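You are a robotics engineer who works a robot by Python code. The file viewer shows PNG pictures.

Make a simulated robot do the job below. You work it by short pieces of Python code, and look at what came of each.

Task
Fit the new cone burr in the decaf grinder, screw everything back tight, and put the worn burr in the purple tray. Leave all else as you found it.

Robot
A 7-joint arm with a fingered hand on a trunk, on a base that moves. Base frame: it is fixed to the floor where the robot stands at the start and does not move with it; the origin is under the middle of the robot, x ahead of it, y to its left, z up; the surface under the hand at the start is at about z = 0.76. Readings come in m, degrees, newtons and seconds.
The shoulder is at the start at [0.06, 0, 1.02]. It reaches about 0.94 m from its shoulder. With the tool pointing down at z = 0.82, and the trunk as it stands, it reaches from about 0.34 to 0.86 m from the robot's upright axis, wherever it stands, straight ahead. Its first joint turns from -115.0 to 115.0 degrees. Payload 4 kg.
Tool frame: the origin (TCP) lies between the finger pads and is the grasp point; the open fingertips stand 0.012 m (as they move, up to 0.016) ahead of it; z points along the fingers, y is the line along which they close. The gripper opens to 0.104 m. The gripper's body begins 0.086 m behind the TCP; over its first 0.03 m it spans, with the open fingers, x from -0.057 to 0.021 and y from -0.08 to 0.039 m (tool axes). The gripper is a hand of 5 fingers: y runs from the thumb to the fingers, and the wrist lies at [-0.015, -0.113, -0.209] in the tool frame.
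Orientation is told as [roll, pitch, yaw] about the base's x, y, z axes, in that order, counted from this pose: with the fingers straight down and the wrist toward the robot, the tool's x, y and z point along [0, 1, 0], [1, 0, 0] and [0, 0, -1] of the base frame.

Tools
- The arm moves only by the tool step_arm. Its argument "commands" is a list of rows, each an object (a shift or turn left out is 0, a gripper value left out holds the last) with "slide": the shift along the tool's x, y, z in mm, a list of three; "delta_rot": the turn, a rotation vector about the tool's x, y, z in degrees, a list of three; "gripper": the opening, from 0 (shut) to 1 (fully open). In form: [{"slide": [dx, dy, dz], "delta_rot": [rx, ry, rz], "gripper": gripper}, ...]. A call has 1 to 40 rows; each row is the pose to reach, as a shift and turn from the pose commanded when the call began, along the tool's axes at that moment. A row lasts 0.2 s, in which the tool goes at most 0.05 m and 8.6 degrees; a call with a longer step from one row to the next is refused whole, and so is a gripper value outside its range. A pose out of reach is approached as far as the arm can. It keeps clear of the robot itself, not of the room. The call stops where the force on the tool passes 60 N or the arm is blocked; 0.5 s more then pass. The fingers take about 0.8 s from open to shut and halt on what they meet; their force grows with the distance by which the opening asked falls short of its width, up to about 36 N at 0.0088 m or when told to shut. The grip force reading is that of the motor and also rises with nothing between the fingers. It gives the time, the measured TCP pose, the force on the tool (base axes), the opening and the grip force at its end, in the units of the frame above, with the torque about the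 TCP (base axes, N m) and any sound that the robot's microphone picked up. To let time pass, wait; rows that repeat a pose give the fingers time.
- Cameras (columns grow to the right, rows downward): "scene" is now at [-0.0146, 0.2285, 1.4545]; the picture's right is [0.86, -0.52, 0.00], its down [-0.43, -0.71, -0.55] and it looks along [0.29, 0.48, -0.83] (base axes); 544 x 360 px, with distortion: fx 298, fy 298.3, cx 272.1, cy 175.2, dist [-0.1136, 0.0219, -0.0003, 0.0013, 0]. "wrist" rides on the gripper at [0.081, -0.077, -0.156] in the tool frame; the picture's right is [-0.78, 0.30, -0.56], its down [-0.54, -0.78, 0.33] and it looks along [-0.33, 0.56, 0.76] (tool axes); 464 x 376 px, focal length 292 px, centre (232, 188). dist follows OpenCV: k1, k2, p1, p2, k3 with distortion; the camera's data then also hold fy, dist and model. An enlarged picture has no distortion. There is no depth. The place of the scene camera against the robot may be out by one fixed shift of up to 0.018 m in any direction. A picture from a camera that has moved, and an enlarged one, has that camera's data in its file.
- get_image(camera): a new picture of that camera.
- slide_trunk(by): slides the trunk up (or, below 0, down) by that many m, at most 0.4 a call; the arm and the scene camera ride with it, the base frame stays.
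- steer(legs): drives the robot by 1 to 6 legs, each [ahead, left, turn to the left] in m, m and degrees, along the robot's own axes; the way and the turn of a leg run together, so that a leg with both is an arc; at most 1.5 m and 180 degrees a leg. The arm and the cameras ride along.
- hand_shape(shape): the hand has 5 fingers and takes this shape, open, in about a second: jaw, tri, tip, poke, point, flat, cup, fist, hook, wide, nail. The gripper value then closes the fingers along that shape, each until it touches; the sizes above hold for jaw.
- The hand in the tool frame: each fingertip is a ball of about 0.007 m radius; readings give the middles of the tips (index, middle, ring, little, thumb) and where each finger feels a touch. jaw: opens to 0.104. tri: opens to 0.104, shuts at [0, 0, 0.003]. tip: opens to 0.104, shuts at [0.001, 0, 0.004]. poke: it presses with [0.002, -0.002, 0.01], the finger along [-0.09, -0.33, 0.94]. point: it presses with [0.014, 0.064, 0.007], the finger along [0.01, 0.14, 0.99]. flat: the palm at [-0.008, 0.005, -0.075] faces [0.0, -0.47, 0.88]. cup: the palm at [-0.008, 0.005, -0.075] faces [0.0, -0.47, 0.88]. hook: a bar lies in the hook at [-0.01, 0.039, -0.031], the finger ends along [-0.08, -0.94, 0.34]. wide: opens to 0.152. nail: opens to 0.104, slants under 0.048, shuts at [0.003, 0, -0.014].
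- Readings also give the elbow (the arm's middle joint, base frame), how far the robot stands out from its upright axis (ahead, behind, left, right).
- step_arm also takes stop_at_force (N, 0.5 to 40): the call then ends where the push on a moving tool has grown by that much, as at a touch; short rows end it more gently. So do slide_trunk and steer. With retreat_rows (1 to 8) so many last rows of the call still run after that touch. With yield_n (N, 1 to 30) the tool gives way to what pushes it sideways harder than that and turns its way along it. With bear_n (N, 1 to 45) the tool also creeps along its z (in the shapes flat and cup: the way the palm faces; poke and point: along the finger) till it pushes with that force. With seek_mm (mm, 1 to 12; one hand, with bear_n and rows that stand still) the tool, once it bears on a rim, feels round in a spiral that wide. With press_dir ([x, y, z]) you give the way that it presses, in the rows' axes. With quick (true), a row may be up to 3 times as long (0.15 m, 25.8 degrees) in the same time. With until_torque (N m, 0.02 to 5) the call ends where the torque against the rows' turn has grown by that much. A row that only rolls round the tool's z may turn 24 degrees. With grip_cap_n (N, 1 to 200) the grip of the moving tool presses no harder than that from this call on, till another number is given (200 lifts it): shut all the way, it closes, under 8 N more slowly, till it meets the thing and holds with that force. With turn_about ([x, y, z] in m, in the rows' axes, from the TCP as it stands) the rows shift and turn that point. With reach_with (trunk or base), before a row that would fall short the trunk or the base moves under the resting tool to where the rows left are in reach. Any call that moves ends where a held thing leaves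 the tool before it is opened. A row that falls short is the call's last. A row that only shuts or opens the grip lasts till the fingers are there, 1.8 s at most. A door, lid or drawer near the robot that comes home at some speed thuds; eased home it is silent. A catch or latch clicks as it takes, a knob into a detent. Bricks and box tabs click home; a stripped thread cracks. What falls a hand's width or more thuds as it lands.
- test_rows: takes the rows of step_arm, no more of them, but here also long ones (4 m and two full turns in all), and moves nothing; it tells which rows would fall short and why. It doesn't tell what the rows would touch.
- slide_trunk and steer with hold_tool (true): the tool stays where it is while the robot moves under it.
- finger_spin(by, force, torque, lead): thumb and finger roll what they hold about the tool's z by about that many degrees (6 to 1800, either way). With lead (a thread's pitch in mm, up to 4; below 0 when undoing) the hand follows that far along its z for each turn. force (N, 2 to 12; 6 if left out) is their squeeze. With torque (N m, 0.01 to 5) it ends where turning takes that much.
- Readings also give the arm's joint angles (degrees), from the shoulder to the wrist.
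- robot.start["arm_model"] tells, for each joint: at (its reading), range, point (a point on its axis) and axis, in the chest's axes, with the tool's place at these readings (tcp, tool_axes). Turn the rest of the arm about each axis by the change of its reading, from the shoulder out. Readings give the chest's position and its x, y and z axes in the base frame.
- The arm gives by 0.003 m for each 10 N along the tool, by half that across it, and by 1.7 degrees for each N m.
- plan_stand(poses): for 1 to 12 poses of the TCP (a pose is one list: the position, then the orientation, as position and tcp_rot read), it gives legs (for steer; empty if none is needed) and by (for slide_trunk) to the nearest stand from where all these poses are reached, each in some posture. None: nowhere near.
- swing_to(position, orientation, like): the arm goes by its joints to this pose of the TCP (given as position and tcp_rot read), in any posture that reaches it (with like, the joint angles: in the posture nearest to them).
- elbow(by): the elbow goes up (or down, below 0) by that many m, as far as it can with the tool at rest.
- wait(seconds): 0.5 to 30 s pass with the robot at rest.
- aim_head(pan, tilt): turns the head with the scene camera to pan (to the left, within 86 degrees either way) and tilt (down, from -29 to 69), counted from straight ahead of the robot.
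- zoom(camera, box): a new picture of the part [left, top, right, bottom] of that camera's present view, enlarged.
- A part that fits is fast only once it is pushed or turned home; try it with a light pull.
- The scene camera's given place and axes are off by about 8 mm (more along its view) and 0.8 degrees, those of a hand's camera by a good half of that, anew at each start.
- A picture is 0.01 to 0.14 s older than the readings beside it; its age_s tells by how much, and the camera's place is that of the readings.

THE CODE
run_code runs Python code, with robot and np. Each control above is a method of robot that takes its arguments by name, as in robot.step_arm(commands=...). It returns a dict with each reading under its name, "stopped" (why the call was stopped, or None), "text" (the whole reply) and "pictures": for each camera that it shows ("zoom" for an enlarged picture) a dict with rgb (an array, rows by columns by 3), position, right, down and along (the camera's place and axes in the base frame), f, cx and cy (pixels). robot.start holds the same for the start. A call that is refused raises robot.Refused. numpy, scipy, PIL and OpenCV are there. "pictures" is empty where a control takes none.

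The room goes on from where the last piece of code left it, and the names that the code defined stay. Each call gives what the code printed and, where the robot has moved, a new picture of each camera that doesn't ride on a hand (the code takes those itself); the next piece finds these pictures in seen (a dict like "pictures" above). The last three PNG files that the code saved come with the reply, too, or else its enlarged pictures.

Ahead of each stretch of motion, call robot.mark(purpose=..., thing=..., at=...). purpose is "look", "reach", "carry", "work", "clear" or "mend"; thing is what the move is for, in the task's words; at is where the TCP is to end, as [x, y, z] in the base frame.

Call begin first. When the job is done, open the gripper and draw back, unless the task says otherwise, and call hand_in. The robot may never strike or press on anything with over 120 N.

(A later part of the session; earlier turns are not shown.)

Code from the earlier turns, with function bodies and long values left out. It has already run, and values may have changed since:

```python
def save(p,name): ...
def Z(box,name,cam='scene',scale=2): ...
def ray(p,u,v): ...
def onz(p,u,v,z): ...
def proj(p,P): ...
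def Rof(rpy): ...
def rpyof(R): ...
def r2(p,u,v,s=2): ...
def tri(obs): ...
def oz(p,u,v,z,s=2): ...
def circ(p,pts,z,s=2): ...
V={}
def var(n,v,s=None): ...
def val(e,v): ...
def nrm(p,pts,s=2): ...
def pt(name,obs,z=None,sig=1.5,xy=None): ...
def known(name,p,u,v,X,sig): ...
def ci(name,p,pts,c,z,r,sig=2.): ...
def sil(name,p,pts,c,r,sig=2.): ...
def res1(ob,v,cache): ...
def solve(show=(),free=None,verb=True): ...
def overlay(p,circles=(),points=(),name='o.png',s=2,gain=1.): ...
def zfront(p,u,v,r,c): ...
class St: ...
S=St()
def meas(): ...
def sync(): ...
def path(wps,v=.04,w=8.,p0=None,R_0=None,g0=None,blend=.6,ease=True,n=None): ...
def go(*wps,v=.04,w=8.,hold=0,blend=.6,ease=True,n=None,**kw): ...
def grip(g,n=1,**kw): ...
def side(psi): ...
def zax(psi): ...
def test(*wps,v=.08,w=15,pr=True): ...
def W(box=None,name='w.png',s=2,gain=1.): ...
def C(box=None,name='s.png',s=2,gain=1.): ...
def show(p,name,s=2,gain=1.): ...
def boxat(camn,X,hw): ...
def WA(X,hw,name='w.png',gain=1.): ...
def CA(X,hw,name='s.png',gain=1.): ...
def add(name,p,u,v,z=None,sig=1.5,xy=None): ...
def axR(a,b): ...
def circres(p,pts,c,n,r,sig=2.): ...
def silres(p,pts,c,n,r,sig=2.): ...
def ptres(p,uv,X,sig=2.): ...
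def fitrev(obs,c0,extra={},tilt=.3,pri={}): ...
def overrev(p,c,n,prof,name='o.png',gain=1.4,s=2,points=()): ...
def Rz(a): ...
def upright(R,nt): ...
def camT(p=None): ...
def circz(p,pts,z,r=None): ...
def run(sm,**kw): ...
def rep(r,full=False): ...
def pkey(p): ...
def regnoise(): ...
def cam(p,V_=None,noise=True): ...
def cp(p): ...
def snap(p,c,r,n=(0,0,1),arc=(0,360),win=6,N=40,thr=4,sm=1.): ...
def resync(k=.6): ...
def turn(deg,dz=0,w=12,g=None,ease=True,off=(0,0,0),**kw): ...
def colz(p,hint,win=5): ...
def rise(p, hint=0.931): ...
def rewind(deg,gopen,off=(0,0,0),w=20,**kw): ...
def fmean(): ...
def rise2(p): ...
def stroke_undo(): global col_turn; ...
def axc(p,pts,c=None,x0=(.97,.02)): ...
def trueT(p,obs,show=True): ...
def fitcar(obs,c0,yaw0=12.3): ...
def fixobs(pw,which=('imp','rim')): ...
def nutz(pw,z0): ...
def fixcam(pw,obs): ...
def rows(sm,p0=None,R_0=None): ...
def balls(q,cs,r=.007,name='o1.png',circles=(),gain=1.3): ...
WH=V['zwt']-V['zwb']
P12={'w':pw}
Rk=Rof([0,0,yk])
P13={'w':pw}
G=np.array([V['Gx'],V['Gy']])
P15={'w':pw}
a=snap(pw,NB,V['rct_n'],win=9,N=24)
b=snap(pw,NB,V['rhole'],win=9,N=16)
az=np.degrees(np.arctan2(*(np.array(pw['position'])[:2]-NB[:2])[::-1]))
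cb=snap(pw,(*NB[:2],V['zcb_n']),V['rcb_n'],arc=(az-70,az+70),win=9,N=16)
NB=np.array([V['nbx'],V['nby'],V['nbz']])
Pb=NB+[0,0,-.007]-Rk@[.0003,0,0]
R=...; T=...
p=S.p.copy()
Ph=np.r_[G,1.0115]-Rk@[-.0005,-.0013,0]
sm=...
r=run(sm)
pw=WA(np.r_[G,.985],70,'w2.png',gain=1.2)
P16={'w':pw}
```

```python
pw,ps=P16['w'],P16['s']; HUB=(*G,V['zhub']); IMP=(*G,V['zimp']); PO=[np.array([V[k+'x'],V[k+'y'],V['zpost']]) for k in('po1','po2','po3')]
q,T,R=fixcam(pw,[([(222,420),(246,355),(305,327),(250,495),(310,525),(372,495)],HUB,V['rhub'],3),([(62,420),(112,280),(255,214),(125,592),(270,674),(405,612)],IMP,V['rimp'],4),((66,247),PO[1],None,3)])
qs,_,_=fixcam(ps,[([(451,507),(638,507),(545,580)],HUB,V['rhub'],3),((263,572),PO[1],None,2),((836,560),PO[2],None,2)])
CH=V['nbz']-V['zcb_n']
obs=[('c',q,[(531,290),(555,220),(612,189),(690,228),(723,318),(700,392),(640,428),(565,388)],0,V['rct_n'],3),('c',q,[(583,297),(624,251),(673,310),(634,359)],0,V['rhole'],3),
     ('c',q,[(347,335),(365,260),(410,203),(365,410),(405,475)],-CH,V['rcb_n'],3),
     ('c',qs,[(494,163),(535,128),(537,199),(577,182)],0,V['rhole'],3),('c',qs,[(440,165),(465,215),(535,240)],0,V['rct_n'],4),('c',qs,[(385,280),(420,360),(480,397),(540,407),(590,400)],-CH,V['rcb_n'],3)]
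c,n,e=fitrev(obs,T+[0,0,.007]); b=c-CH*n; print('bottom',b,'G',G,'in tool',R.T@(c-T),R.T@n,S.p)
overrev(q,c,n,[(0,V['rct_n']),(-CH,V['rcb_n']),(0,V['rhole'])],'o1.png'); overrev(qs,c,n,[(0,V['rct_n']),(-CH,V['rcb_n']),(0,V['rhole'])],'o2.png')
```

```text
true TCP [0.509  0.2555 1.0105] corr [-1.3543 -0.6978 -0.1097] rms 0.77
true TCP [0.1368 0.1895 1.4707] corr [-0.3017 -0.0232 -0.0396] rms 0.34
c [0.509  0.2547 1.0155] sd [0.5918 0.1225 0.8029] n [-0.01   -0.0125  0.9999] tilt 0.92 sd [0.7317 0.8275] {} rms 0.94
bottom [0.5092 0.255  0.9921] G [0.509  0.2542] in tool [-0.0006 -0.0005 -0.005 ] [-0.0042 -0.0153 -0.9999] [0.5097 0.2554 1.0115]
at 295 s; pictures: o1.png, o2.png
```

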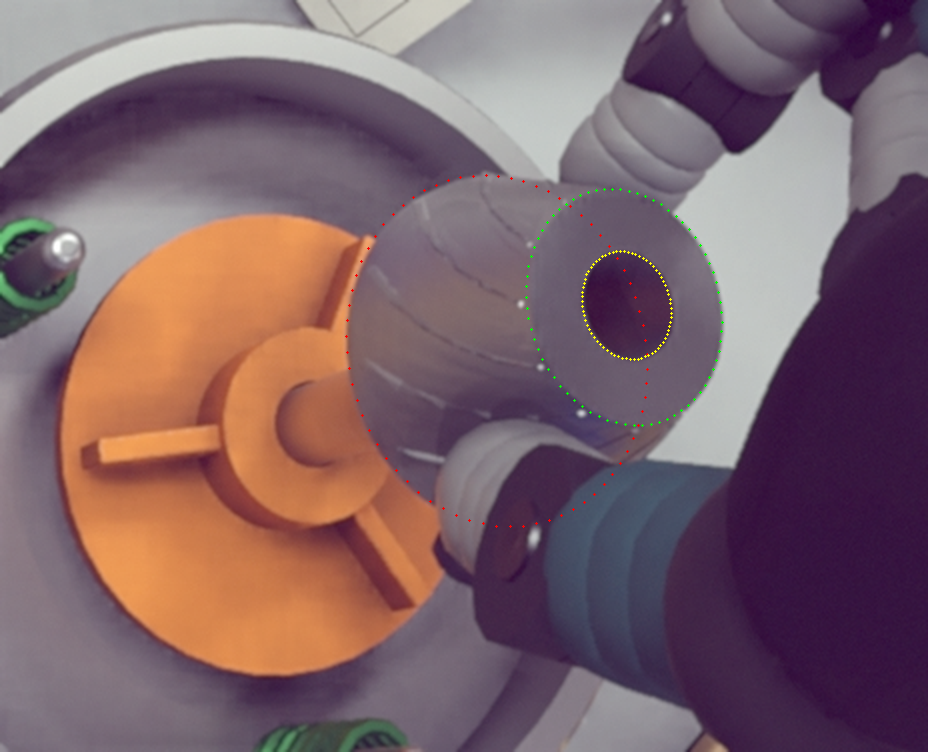

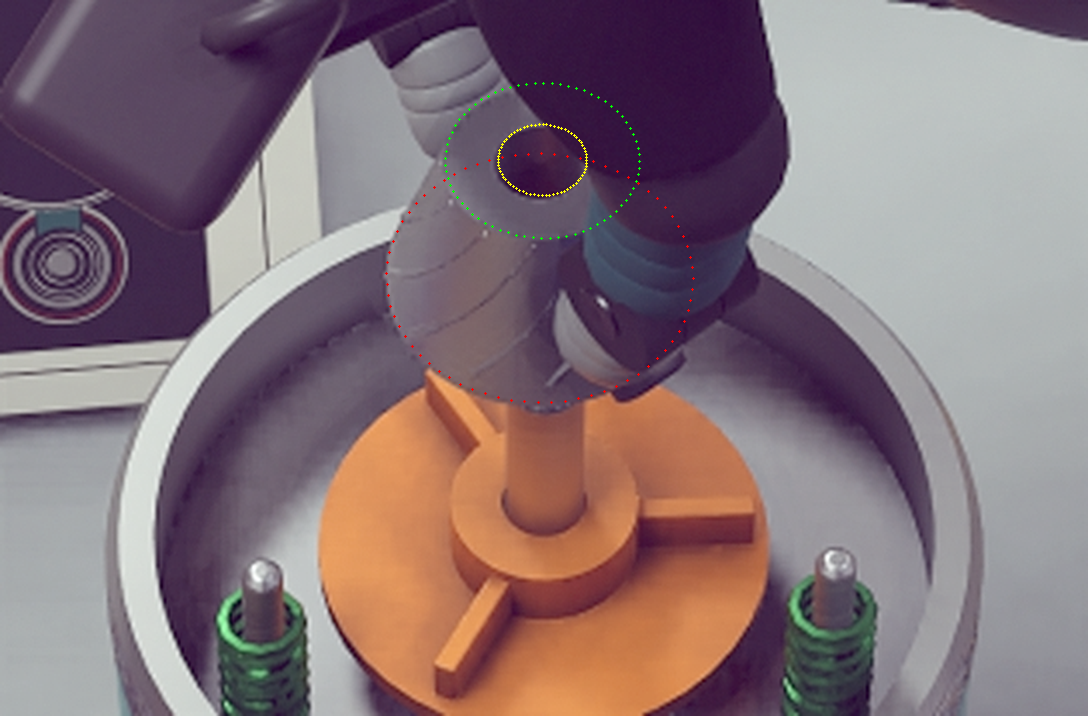

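```python
p=S.p+[-.0001,-.0009,0]
r=go((p+[0,0,-.003],None),(p+[0,0,-.053],None),v=.004,ease=False,blend=.2,stop_at_force=4); print(r['fingertips'])
pw=WA(np.r_[G,.96],65,'w2.png',gain=1.2); P16['w2']=pw
q,T,R=fixcam(pw,fixobs(pw,('imp',))); print(S.p)
overlay(q,[(*G,V['zwb'],V['rct_n']),(*G,V['zcone'],V['rcone'],'red'),(*G,V['zsh'],V['rsht'],'yellow')],name='o1.png',gain=1.2)
P16['s2']=CA(np.r_[G,.965],25,'s.png',gain=1.3)
```

```text
clock 298.6 | posit [0.5107, 0.2545, 0.9641] | tcp_r [-0.1, 0.0, 39.9] | force [-0.1, 0.0, 0.7] | momen [0.02, -0.02, -0.02] | openi 0.0242 | gripp 10.6 | joint [16.1, 52.6, 53.2, 108.7, 76.9, -22.5, -113.4]
    touch: [[0.0008, 0.0133, 0.0055], -, -, -, [-0.0003, -0.0148, 0.0051]]
    joints allow a turn about the tool's z of: [350.0, 0.0]
    stopped in row 14: the force on the tool changed by as much as was asked; the commanded pose now lies on the row's line, as far along as the tool got
[[0.0005, 0.0164, 0.0038], [-0.0094, -0.003, -0.058], [-0.0256, -0.0041, -0.0662], [-0.0367, -0.0054, -0.0698], [-0.0005, -0.0204, 0.0023]]
true TCP [0.5097 0.2537 0.963 ] corr [-0.3839 -1.3894 -0.3101] rms 0.56
[0.5096 0.2545 0.9641]
at 299 s; pictures: scene, w2.png, o1.png, s.png
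```

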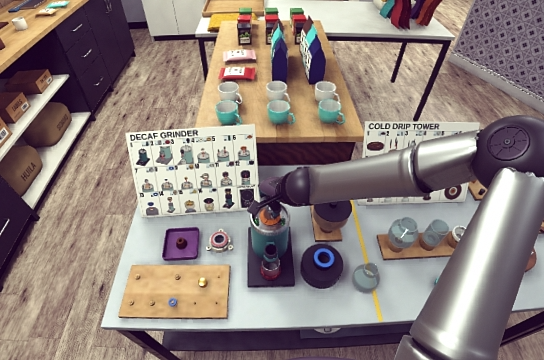

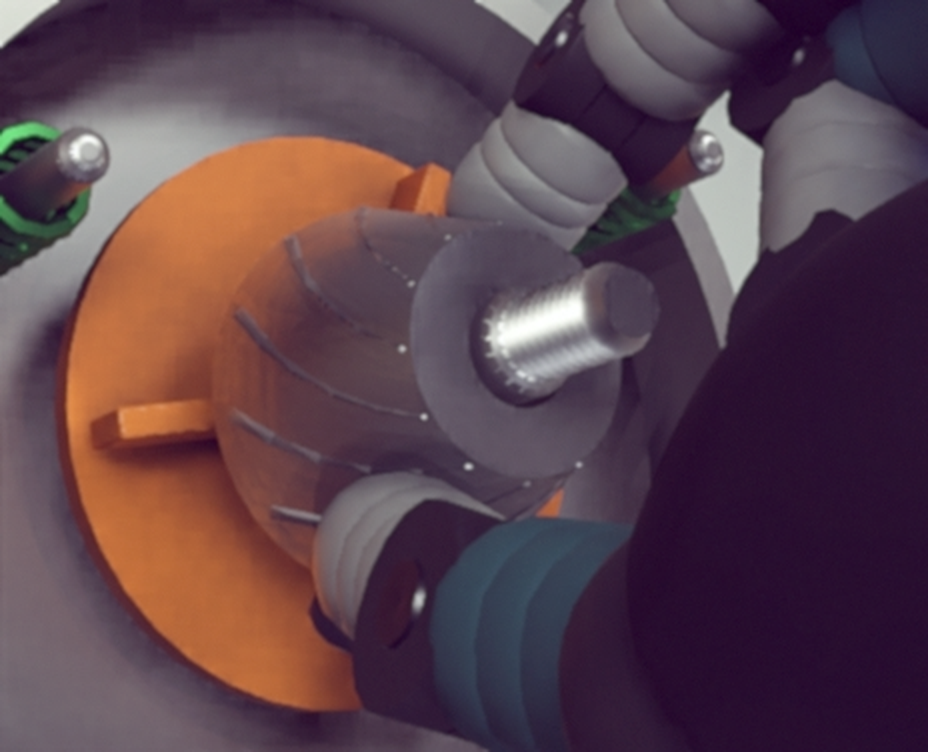

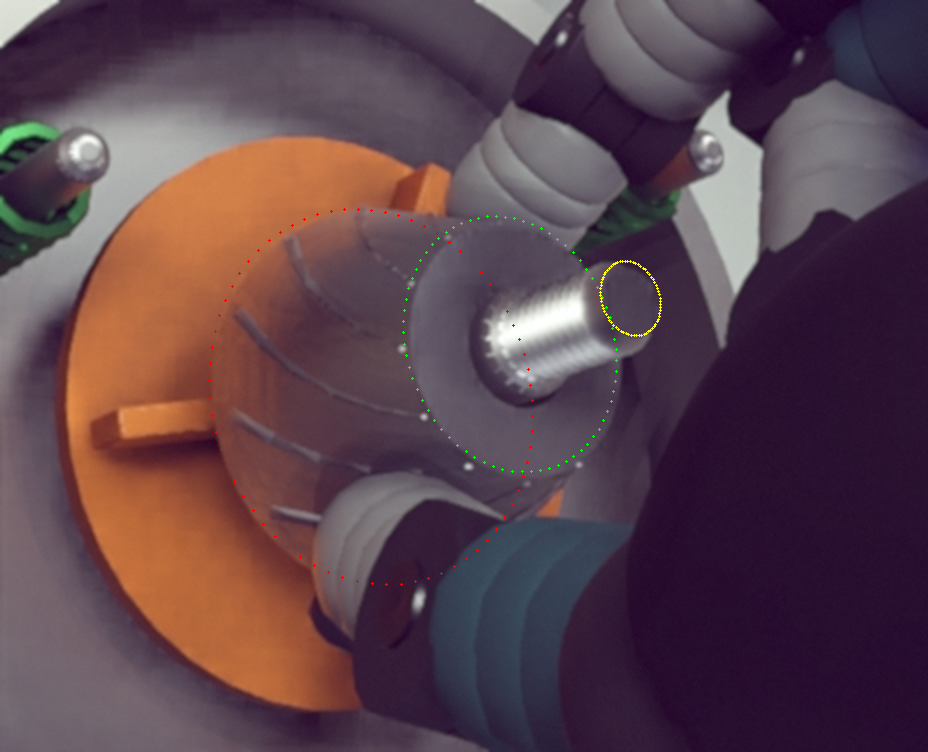

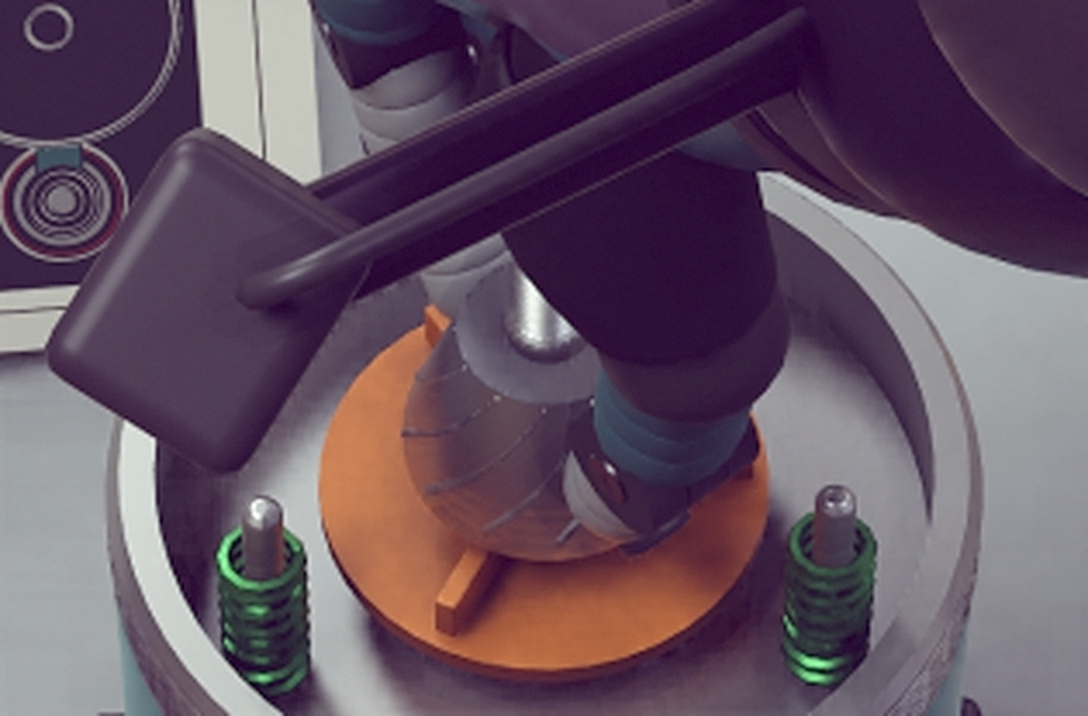

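```python
S.p=(S.p+T)/2
robot.mark(purpose='clear',thing='new cone burr',at=list(S.p+[0,0,.055]))
grip(.43)
P16['w3']=WA(np.r_[G,.96],65,'w3.png',gain=1.2)
Rp=Rof([0,0,45]); WP=np.array([V['g4x'],V['g4y'],V['zstep']+WH]); Pp=WP+[0,0,.0033]; p=S.p.copy()
robot.mark(purpose='reach',thing='blue washer',at=list(Pp))
sm=path([(p+[0,0,.028],None)],v=.014,ease=False)+path([(p+[0,0,.065],None),([.39,.38,1.015],Rp,.38),(Pp+[0,0,.08],None),(Pp+[0,0,.02],None,.36)],v=.035,p0=p+[0,0,.028],blend=.45)
r=run(sm); assert not r['stopped'] and 'out of reach' not in r['text']
pw=WA(WP,50,'w2.png',gain=1.1); P17={'w':pw}
var('W2x',WP[0]);var('W2y',WP[1]);var('zw2',WP[2])
a=snap(pw,WP,V['rw'],win=12,N=24,arc=(190,400)); print(len(a))
az=np.degrees(np.arctan2(*(np.array(pw['position'])[:2]-WP[:2])[::-1])); print(az)
overlay(pw,[(*WP,V['rw']),(*WP[:2],V['zb'],V['rstep'],'red'),(*WP[:2],V['zpeg'],.0025,'yellow')],name='o1.png')
```

```text
clock 300.2 | posit [0.5108, 0.2526, 0.9628] | tcp_r [-0.1, 0.0, 39.9] | force [-1.0, 0.6, 0.0] | momen [0.01, -0.02, -0.02] | openi 0.0454 | gripp 0.1 | joint [16.2, 52.5, 53.3, 108.9, 76.8, -22.5, -113.2]
    mean force: [-0.19, -0.02, 0.09]
    joints allow a turn about the tool's z of: [350.0, 0.0]
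clock 304.5 | posit [0.2736, 0.4917, 0.8044] | tcp_r [0.2, -0.2, 45.0] | force [-0.5, -1.0, -0.6] | momen [-0.02, -0.01, 0.02] | openi 0.0385 | gripp 0.0 | joint [-34.0, 78.2, 46.2, 98.7, 47.5, -50.4, -65.1]
    joints allow a turn about the tool's z of: [300.0, -200.0]
19
177.8485812379645
at 304 s; pictures: scene, w3.png, w2.png, o1.png
```

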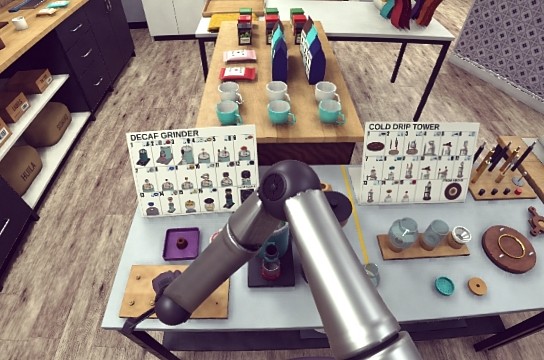

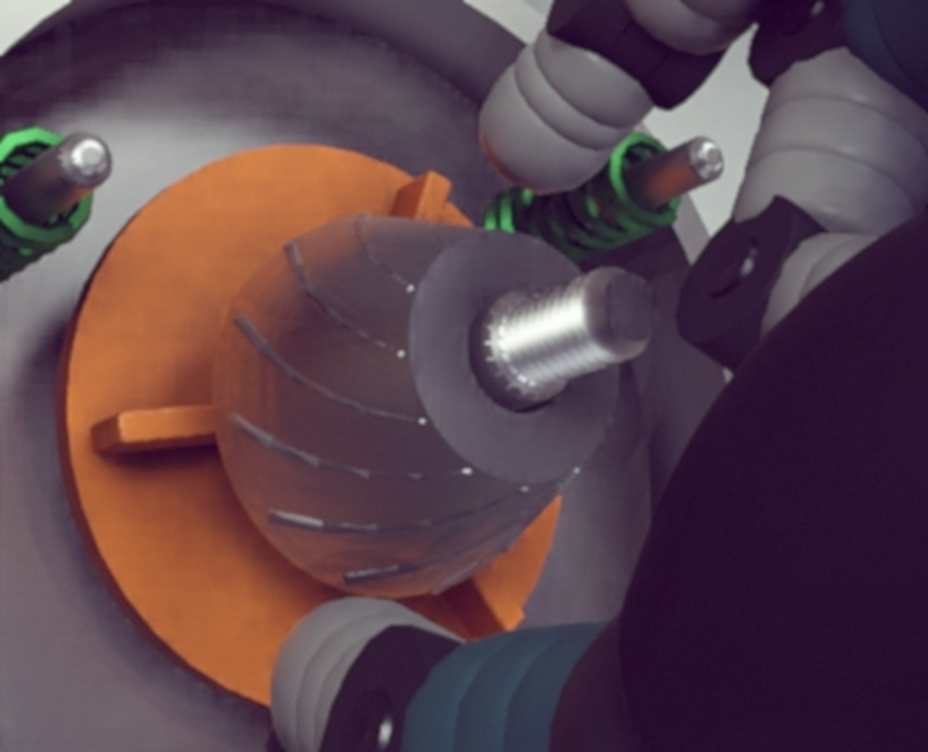

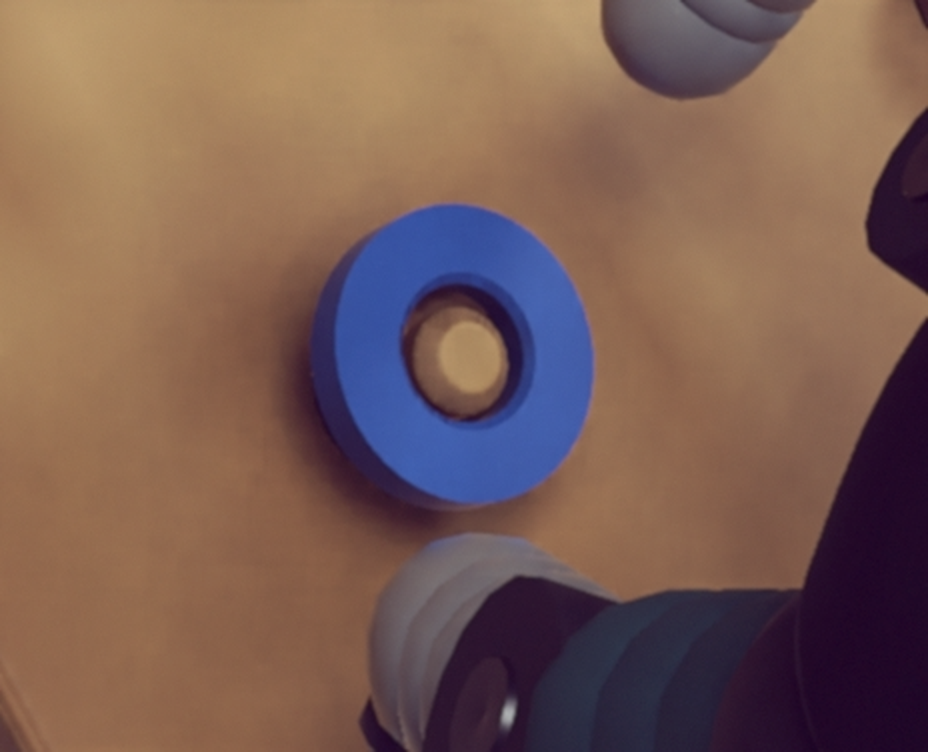

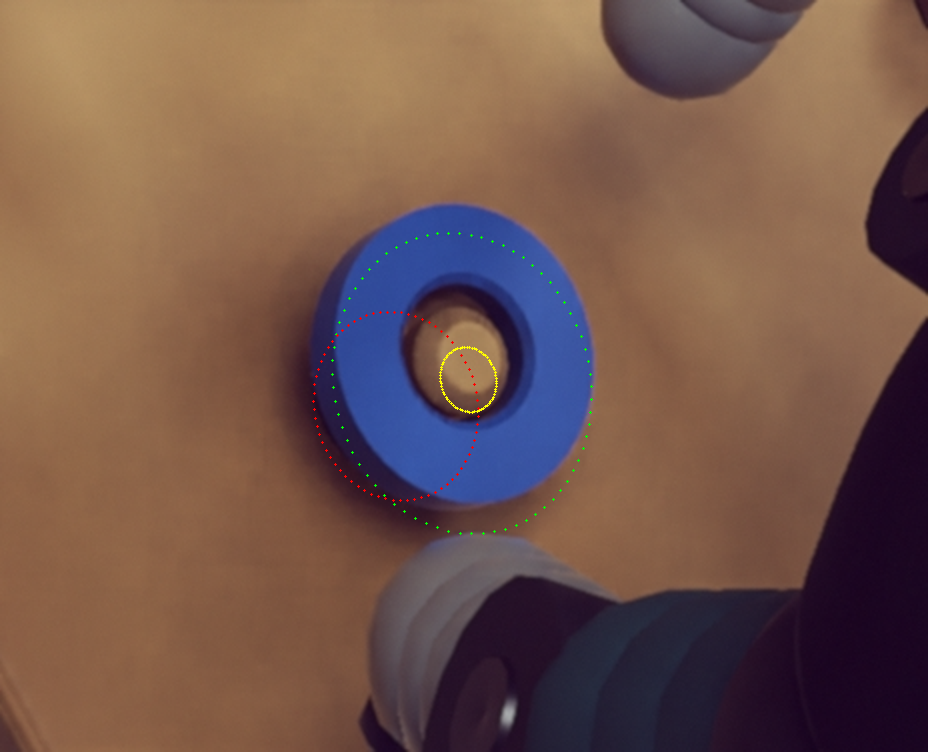

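```python
ci('w2',pw,[(335,345),(365,245),(450,204),(545,247),(595,365),(562,462),(478,503),(385,462)],'W2','zw2','rw',3)
ci('w2i',pw,[(455,272),(536,355),(470,429)],'W2','zw2','rwi',4); add('g4',pw,468,356,'zpeg',6)
p2=P12['w3']
ci('w2',p2,[(341,340),(372,238),(455,196),(555,243),(608,370),(575,473),(492,516),(392,468)],'W2','zw2','rw',3); add('g4',p2,478,361,'zpeg',6)
ci('w2',P13['s'],[(439,525),(503,458),(547,500),(482,567)],'W2','zw2','rw',2)
regnoise(); sd=solve(show=('W2','zw2','g4','zstep','zpeg','rw'))
T,R=camT(pw); T=T+[V[pkey(pw)+str(i)] for i in range(3)]; WP=np.array([V['W2x'],V['W2y'],V['zw2']]); print(T,S.p,R.T@(WP-T))
T2,R2=camT(p2); T2=T2+[V[pkey(p2)+str(i)] for i in range(3)]; print('at release',T2,R2.T@(WP-T2))
```

```text
cost 106.6 bad [('fl', 's', 2.1), ('rim', 's', 2.3)]
zpeg=0.7808(1.1)  g4x=0.2731(0.8)  g4y=0.4900(0.6)  rw=0.0116(0.1)  zstep=0.7765(1.2)  rwi=0.0061(0.1)  W2x=0.2730(0.9)  W2y=0.4906(0.6)  zw2=0.7812(1.2)
[0.2723 0.4905 0.804 ] [0.2728 0.4896 0.8037] [-0.0006  0.0006  0.0228]
at release [0.272  0.4898 0.784 ] [-0.0002  0.0013  0.0028]
at 304 s; pictures: none, as the robot has not moved
```

```python
S.p=T.copy(); Pp=WP+[0,0,.003]-Rp@[.0002,.0006,0]
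go((Pp,None,.31),v=.008)
pw=WA(WP,50,'w3.png',gain=1.1)
q,T,R=fixcam(pw,[(snap(pw,WP,V['rw'],win=14,N=24,arc=(250,450)),WP,V['rw'],4)]); print(Pp,R.T@(WP-T))
overlay(q,[(*WP,V['rw'])],name='o1.png')
assert np.linalg.norm((T-Pp)[:2])<.0015 and abs(T[2]-Pp[2])<.0012
S.p=T.copy()
r=grip(0,grip_cap_n=4); print(r['fingertips'])
P17['w2']=WA(WP,50,'w2.png',gain=1.1)
```

```text
clock 305.6 | posit [0.2751, 0.4896, 0.7847] | tcp_r [0.2, -0.3, 45.0] | force [0.7, -1.0, 2.6] | momen [0.04, -0.02, 0.01] | openi 0.0317 | gripp 0.0 | joint [-34.0, 81.3, 45.4, 97.1, 44.5, -50.5, -64.1]
    touch: [[0.0029, 0.0247, 0.0123], -, -, -, -]
    joints allow a turn about the tool's z of: [290.0, -200.0]
true TCP [0.2744 0.4885 0.7827] corr [0.1632 0.6329 0.1972] rms 0.17
[0.2727 0.49   0.7842] [0.0024 0.0005 0.0015]
Traceback (most recent call last):
  File "code85", line 6, in <module>
    assert np.linalg.norm((T-Pp)[:2])<.0015 and abs(T[2]-Pp[2])<.0012
           ^^^^^^^^^^^^^^^^^^^^^^^^^^^^^^^^^^^^^^^^^^^^^^^^^^^^^^^^^^
AssertionError
at 306 s; pictures: scene, w3.png, o1.png
```

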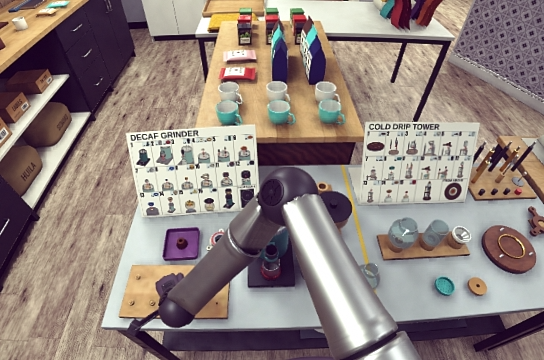

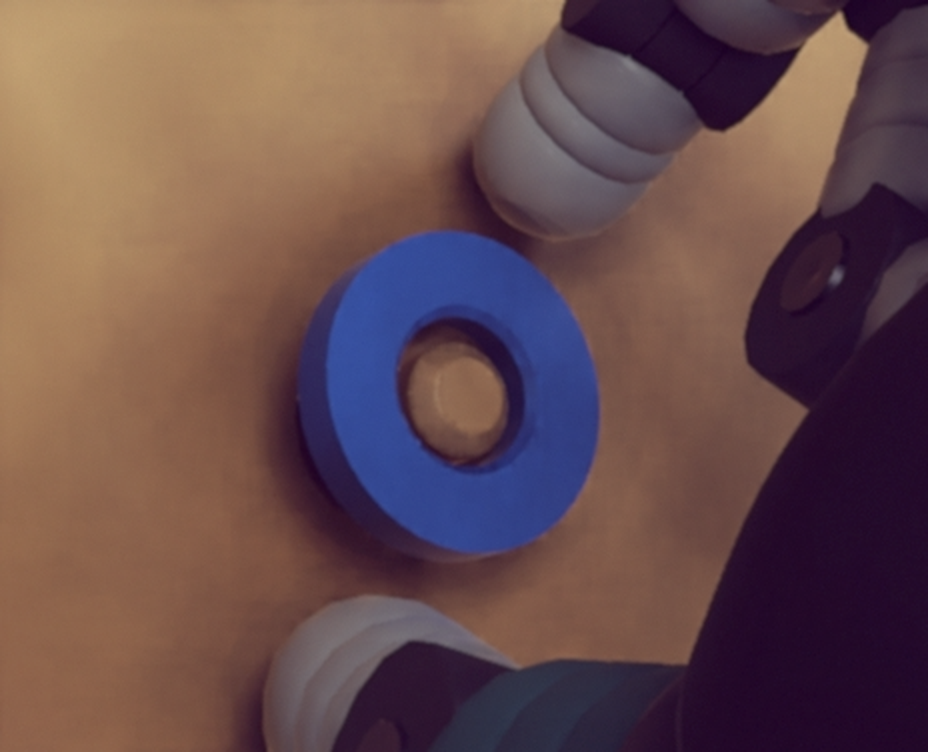

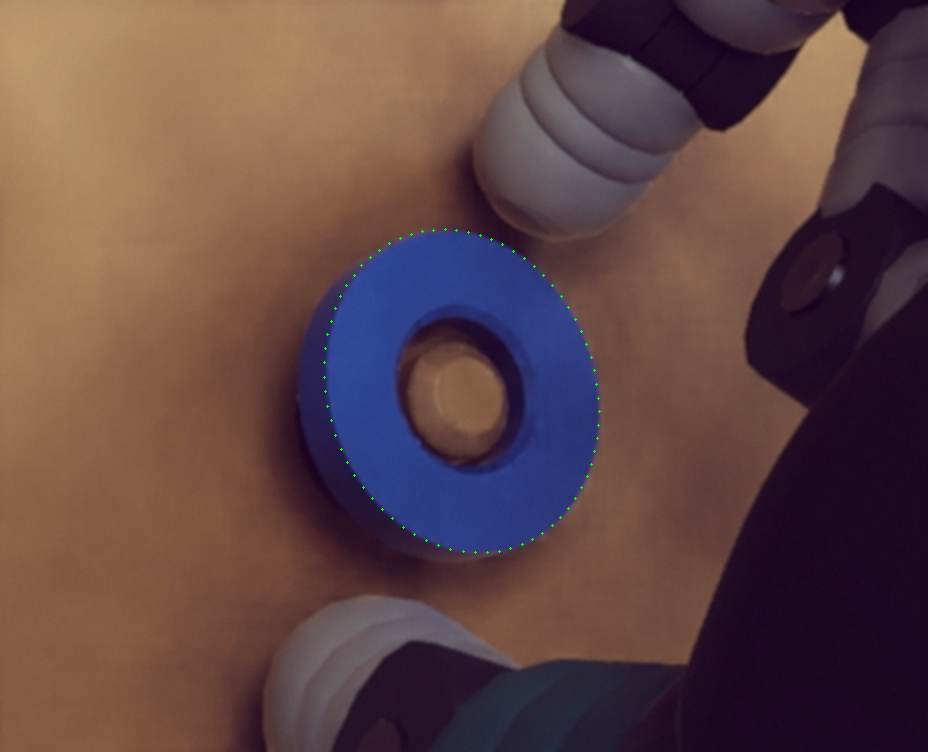

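```python
S.p=T.copy()
go((Pp+[0,0,-.0002],None,.29),n=1)
pw=WA(WP,50,'w3.png',gain=1.1)
q,T,R=fixcam(pw,[(snap(pw,WP,V['rw'],win=14,N=24,arc=(250,450)),WP,V['rw'],4)]); print(Pp,R.T@(WP-T))
assert np.linalg.norm((T-Pp)[:2])<.0015 and abs(T[2]-Pp[2])<.0012
S.p=T.copy()
r=grip(0,grip_cap_n=4); print(r['fingertips'])
P17['w2']=WA(WP,50,'w2.png',gain=1.1)
```

```text
clock 306.4 | posit [0.2716, 0.4902, 0.784] | tcp_r [0.2, -0.3, 45.0] | force [-0.1, 0.2, -0.4] | momen [-0.03, 0.04, 0.02] | openi 0.0298 | gripp 0.0 | joint [-34.3, 81.3, 45.5, 97.1, 44.7, -50.7, -64.1]
    joints allow a turn about the tool's z of: [290.0, -200.0]
true TCP [0.2719 0.49   0.7832] corr [ 0.4423 -0.9055  0.1765] rms 0.18
[0.2727 0.49   0.7842] [-0.0004  0.0011  0.002 ]
clock 307.8 | posit [0.2717, 0.4901, 0.7841] | tcp_r [0.2, -0.3, 45.0] | force [0.0, 0.1, 0.1] | momen [0.01, -0.02, 0.01] | openi 0.019 | gripp 3.6 | joint [-34.3, 81.3, 45.5, 97.1, 44.8, -50.7, -64.1]
    mean force: [0.07, 0.08, 0.15]
    touch: [[-0.0005, 0.0094, 0.0038], -, -, -, [0.0012, -0.0117, 0.0034]]
    joints allow a turn about the tool's z of: [290.0, -200.0]
[[0.0015, 0.0143, 0.0046], [-0.0085, -0.0039, -0.0528], [-0.0251, -0.0071, -0.061], [-0.0357, -0.007, -0.0673], [0.0002, -0.0178, 0.0022]]
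at 308 s; pictures: scene, w3.png, w2.png
```

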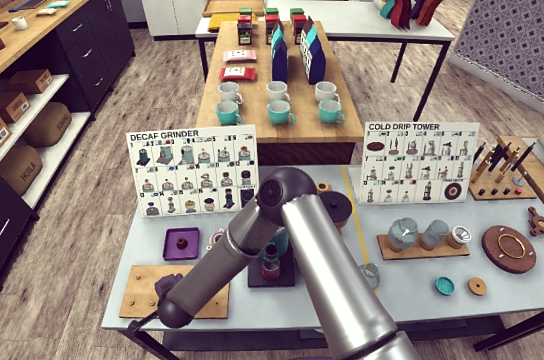

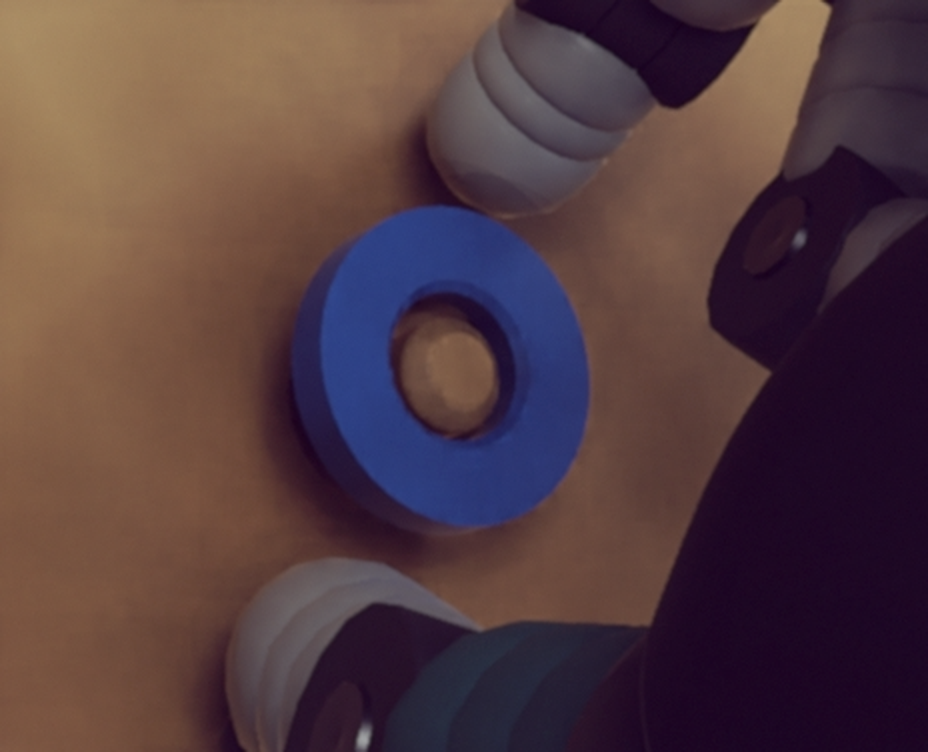

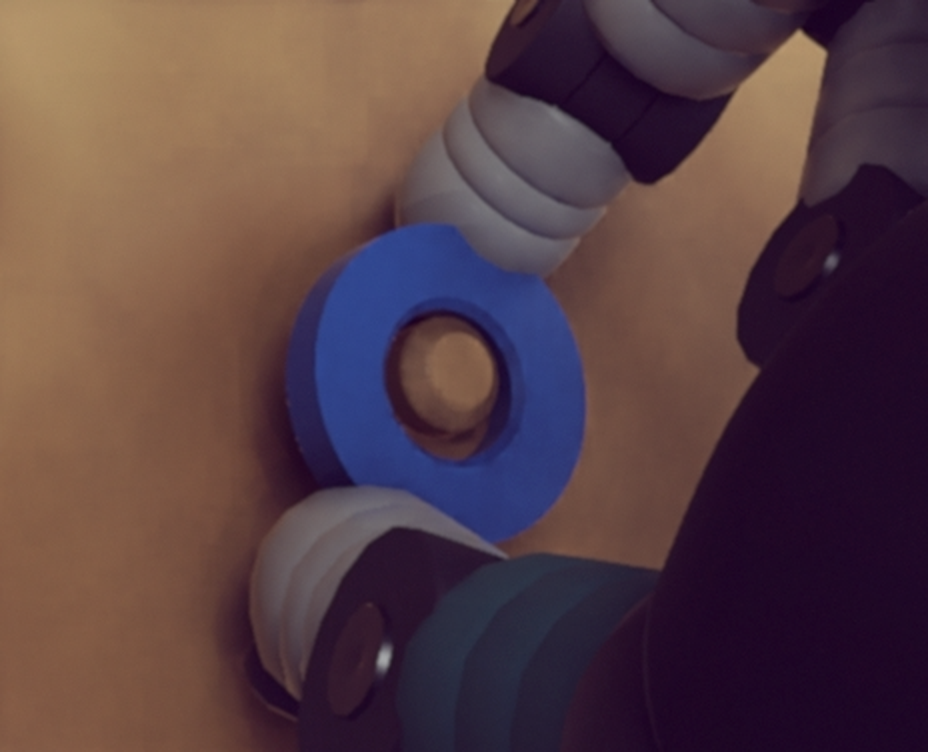

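```python
Rw=Rof([0,0,30]); p=S.p.copy(); Ph=np.r_[G,1.0]-Rw@[0,-.0005,0]
robot.mark(purpose='carry',thing='blue washer',at=list(np.r_[G,.9755]))
sm=path([(p+[0,0,.012],None)],v=.006,ease=False)+path([(p+[0,0,.09],None),([.39,.38,1.02],Rw),(Ph+[0,0,.028],None),(Ph,None)],v=.032,p0=p+[0,0,.012],blend=.45)
r=run(sm); assert not r['stopped'] and 'out of reach' not in r['text']
pw=WA(np.r_[G,.975],65,'w2.png',gain=1.2); P18={'w':pw}
P18['s']=CA(np.r_[G,.975],25,'s.png',gain=1.3)
```

```text
clock 312.6 | posit [0.5089, 0.2559, 1.0023] | tcp_r [0.2, -0.1, 29.9] | force [0.2, 0.0, 0.1] | momen [0.0, -0.01, 0.01] | openi 0.0163 | gripp 4.2 | joint [15.9, 47.1, 56.6, 109.9, 82.4, -29.4, -106.1]
    touch: [[0.0006, 0.0101, 0.0034], -, -, -, [0.0006, -0.0128, 0.0027]]
    joints allow a turn about the tool's z of: [340.0, -10.0]
at 313 s; pictures: scene, w2.png, s.png
```

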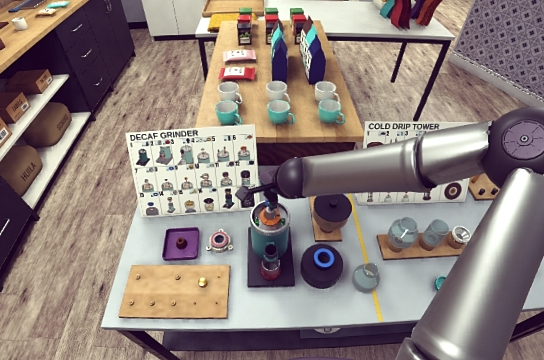

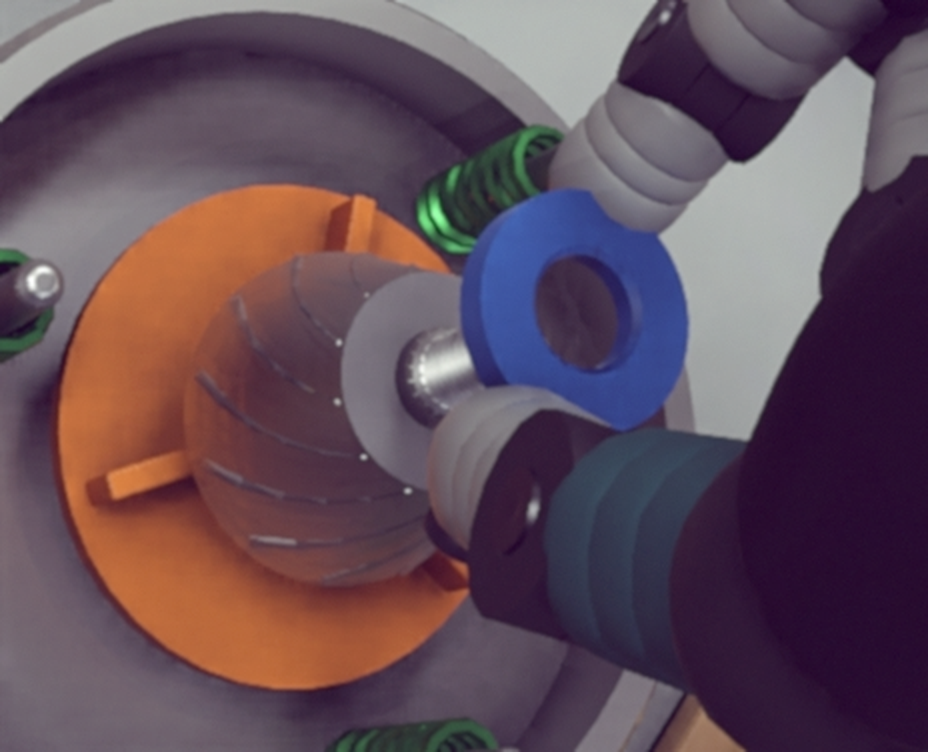

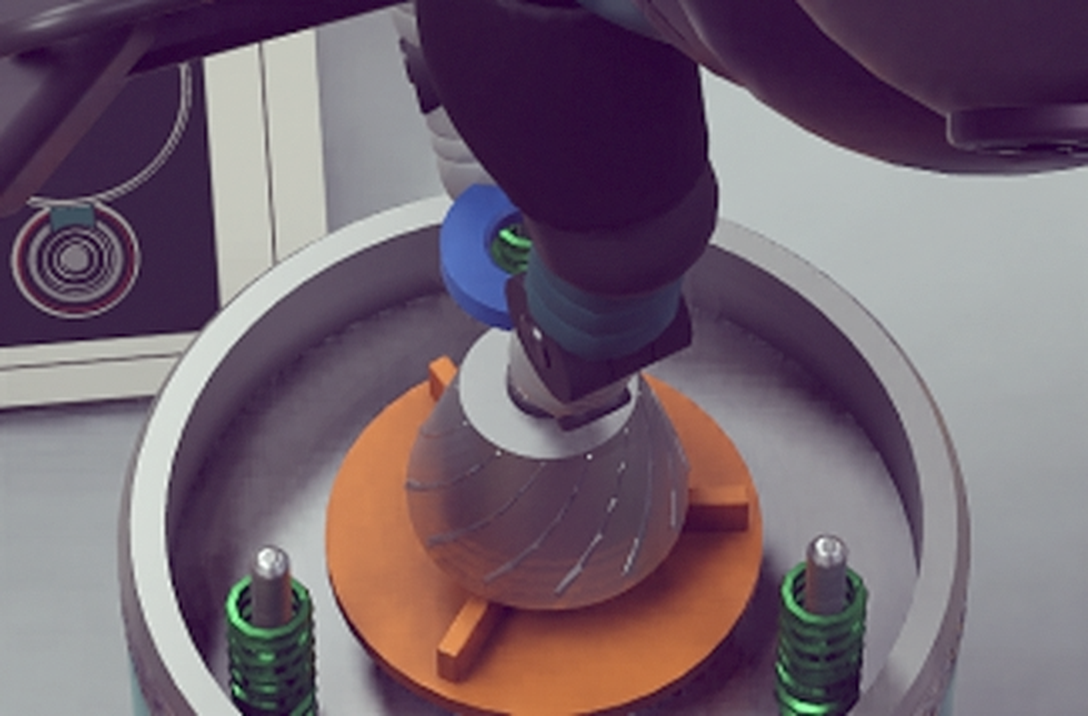

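```python
pw,ps=P18['w'],P18['s']; CT=(*G,V['zwb'])
q,T,R=fixcam(pw,fixobs(pw,('imp',))+[([(342,370),(365,305),(425,271),(365,450),(410,487)],CT,V['rct_n'],4),((41,283),PO[1],None,3)])
qs,_,_=fixcam(ps,[((270,559),PO[1],None,2),((828,549),PO[2],None,2),([(459,385),(548,458),(637,390)],CT,V['rct_n'],3)])
obs=[('c',q,[(480,295),(503,222),(565,189),(662,238),(689,320),(672,390),(628,429),(510,383)],0,V['rw'],3),('c',q,[(461,305),(478,235),(480,378)],-WH,V['rw'],3),('c',q,[(580,245),(641,312),(605,371)],0,V['rwi'],4),
     ('c',qs,[(440,245),(455,205),(475,185),(465,292),(505,313)],0,V['rw'],3),('c',qs,[(445,285),(470,315),(505,328)],-WH,V['rw'],3)]
c,n,e=fitrev(obs,T-[0,0,.003],tilt=.08); print('G',G,'in tool',R.T@(c-T),R.T@n,S.p,T)
overrev(q,c,n,[(0,V['rw']),(-WH,V['rw']),(0,V['rwi'])],'o1.png'); overrev(qs,c,n,[(0,V['rw']),(-WH,V['rw']),(0,V['rwi'])],'o2.png')
```

```text
true TCP [0.5086 0.2557 1.0018] corr [-0.7468 -0.7837 -0.381 ] rms 0.59
true TCP [0.1368 0.1894 1.4714] corr [-0.1399  0.0508 -0.1817] rms 0.54
c [0.5083 0.2557 1.0001] sd [0.5098 0.1368 0.7272] n [0.002  0.023  0.9997] tilt 1.33 sd [1.7591 1.3364] {} rms 0.42
G [0.509  0.2542] in tool [ 0.0001 -0.0003  0.0017] [ 0.0216  0.0154 -0.9996] [0.5094 0.2544 1.    ] [0.5086 0.2557 1.0018]
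at 313 s; pictures: o1.png, o2.png
```

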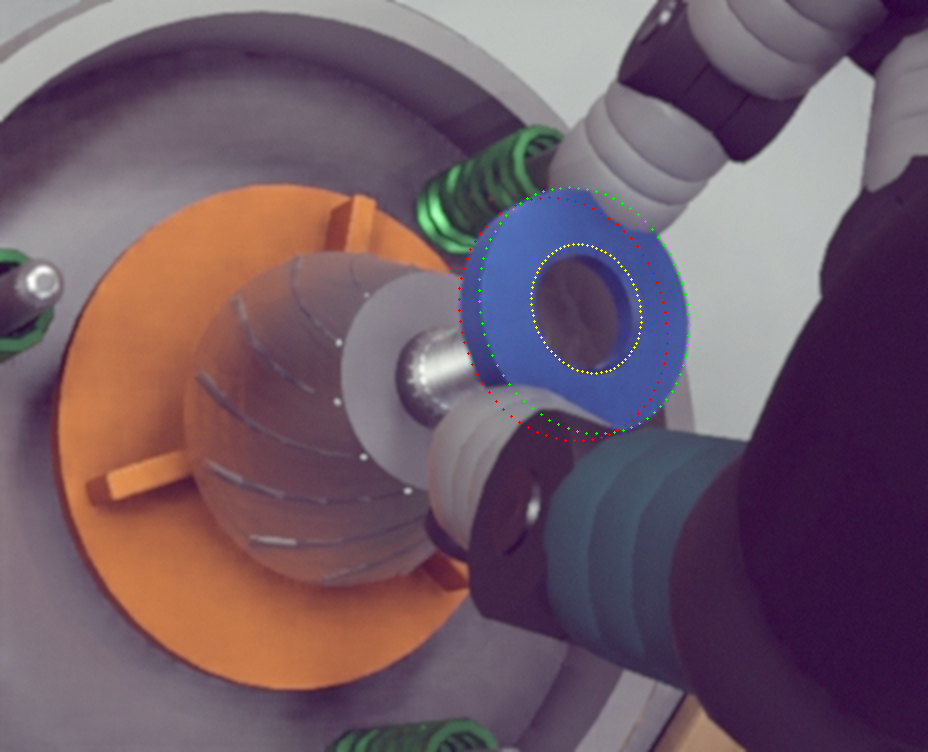

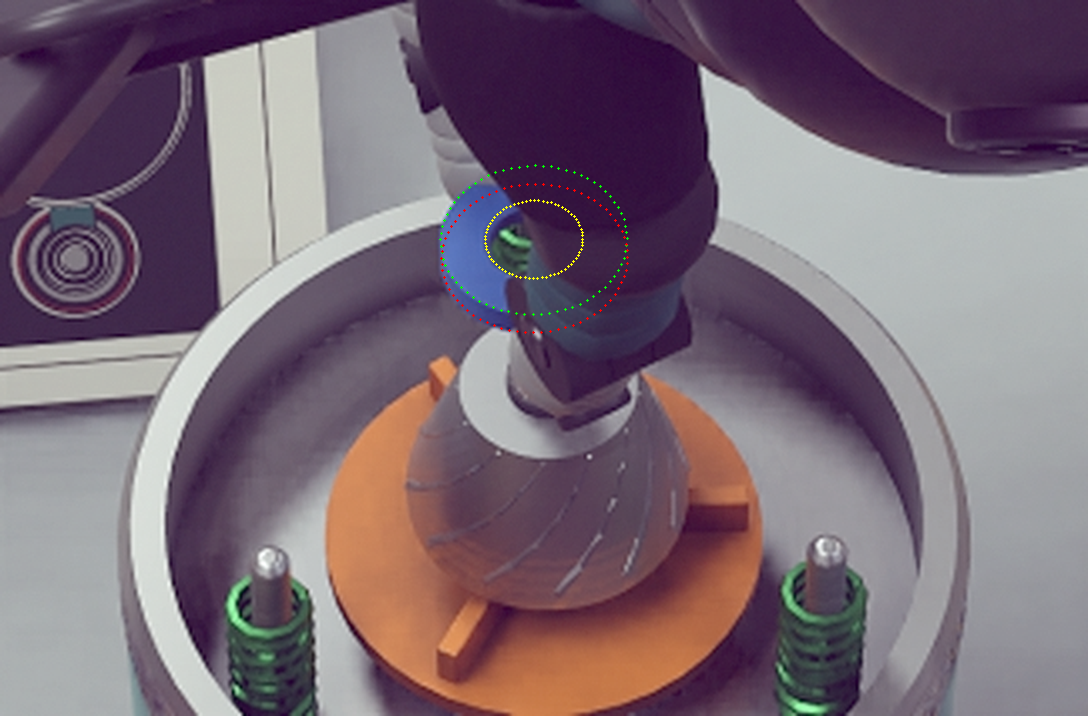

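```python
p=S.p+np.r_[G-c[:2],0]
r=go((p+[0,0,-.004],None),(p+[0,0,-.0295],None),v=.0035,ease=False,blend=.2,stop_at_force=2.5); print(r['fingertips'])
pw=WA(np.r_[G,.968],55,'w2.png',gain=1.2); P18['w2']=pw
q,T,R=fixcam(pw,fixobs(pw,('imp',))); print(S.p)
overlay(q,[(*G,V['zwt'],V['rw']),(*G,V['zwb'],V['rw'],'red'),(*G,V['zsh'],V['rsht'],'yellow')],name='o1.png',gain=1.2)
```

```text
clock 314.6 | posit [0.5102, 0.252, 0.9823] | tcp_r [0.1, -0.1, 29.9] | force [1.4, 0.4, -0.6] | momen [0.0, 0.03, 0.0] | openi 0.0159 | gripp 4.2 | joint [15.0, 49.5, 54.5, 110.1, 76.3, -29.0, -101.5]
    touch: [[0.0016, 0.0033, 0.0029], -, -, -, -]
    joints allow a turn about the tool's z of: [340.0, -10.0]
    stopped in row 8: the held thing left the tool; the commanded pose is now the measured one
[[0.0012, 0.0099, 0.0027], [-0.0083, -0.0031, -0.0558], [-0.025, -0.006, -0.0627], [-0.037, -0.0067, -0.0687], [0.0001, -0.0121, 0.0011]]
true TCP [0.5104 0.2519 0.9799] corr [ 0.0175 -0.2921  0.0989] rms 0.36
[0.5102 0.252  0.9823]
at 315 s; pictures: scene, w2.png, o1.png
```

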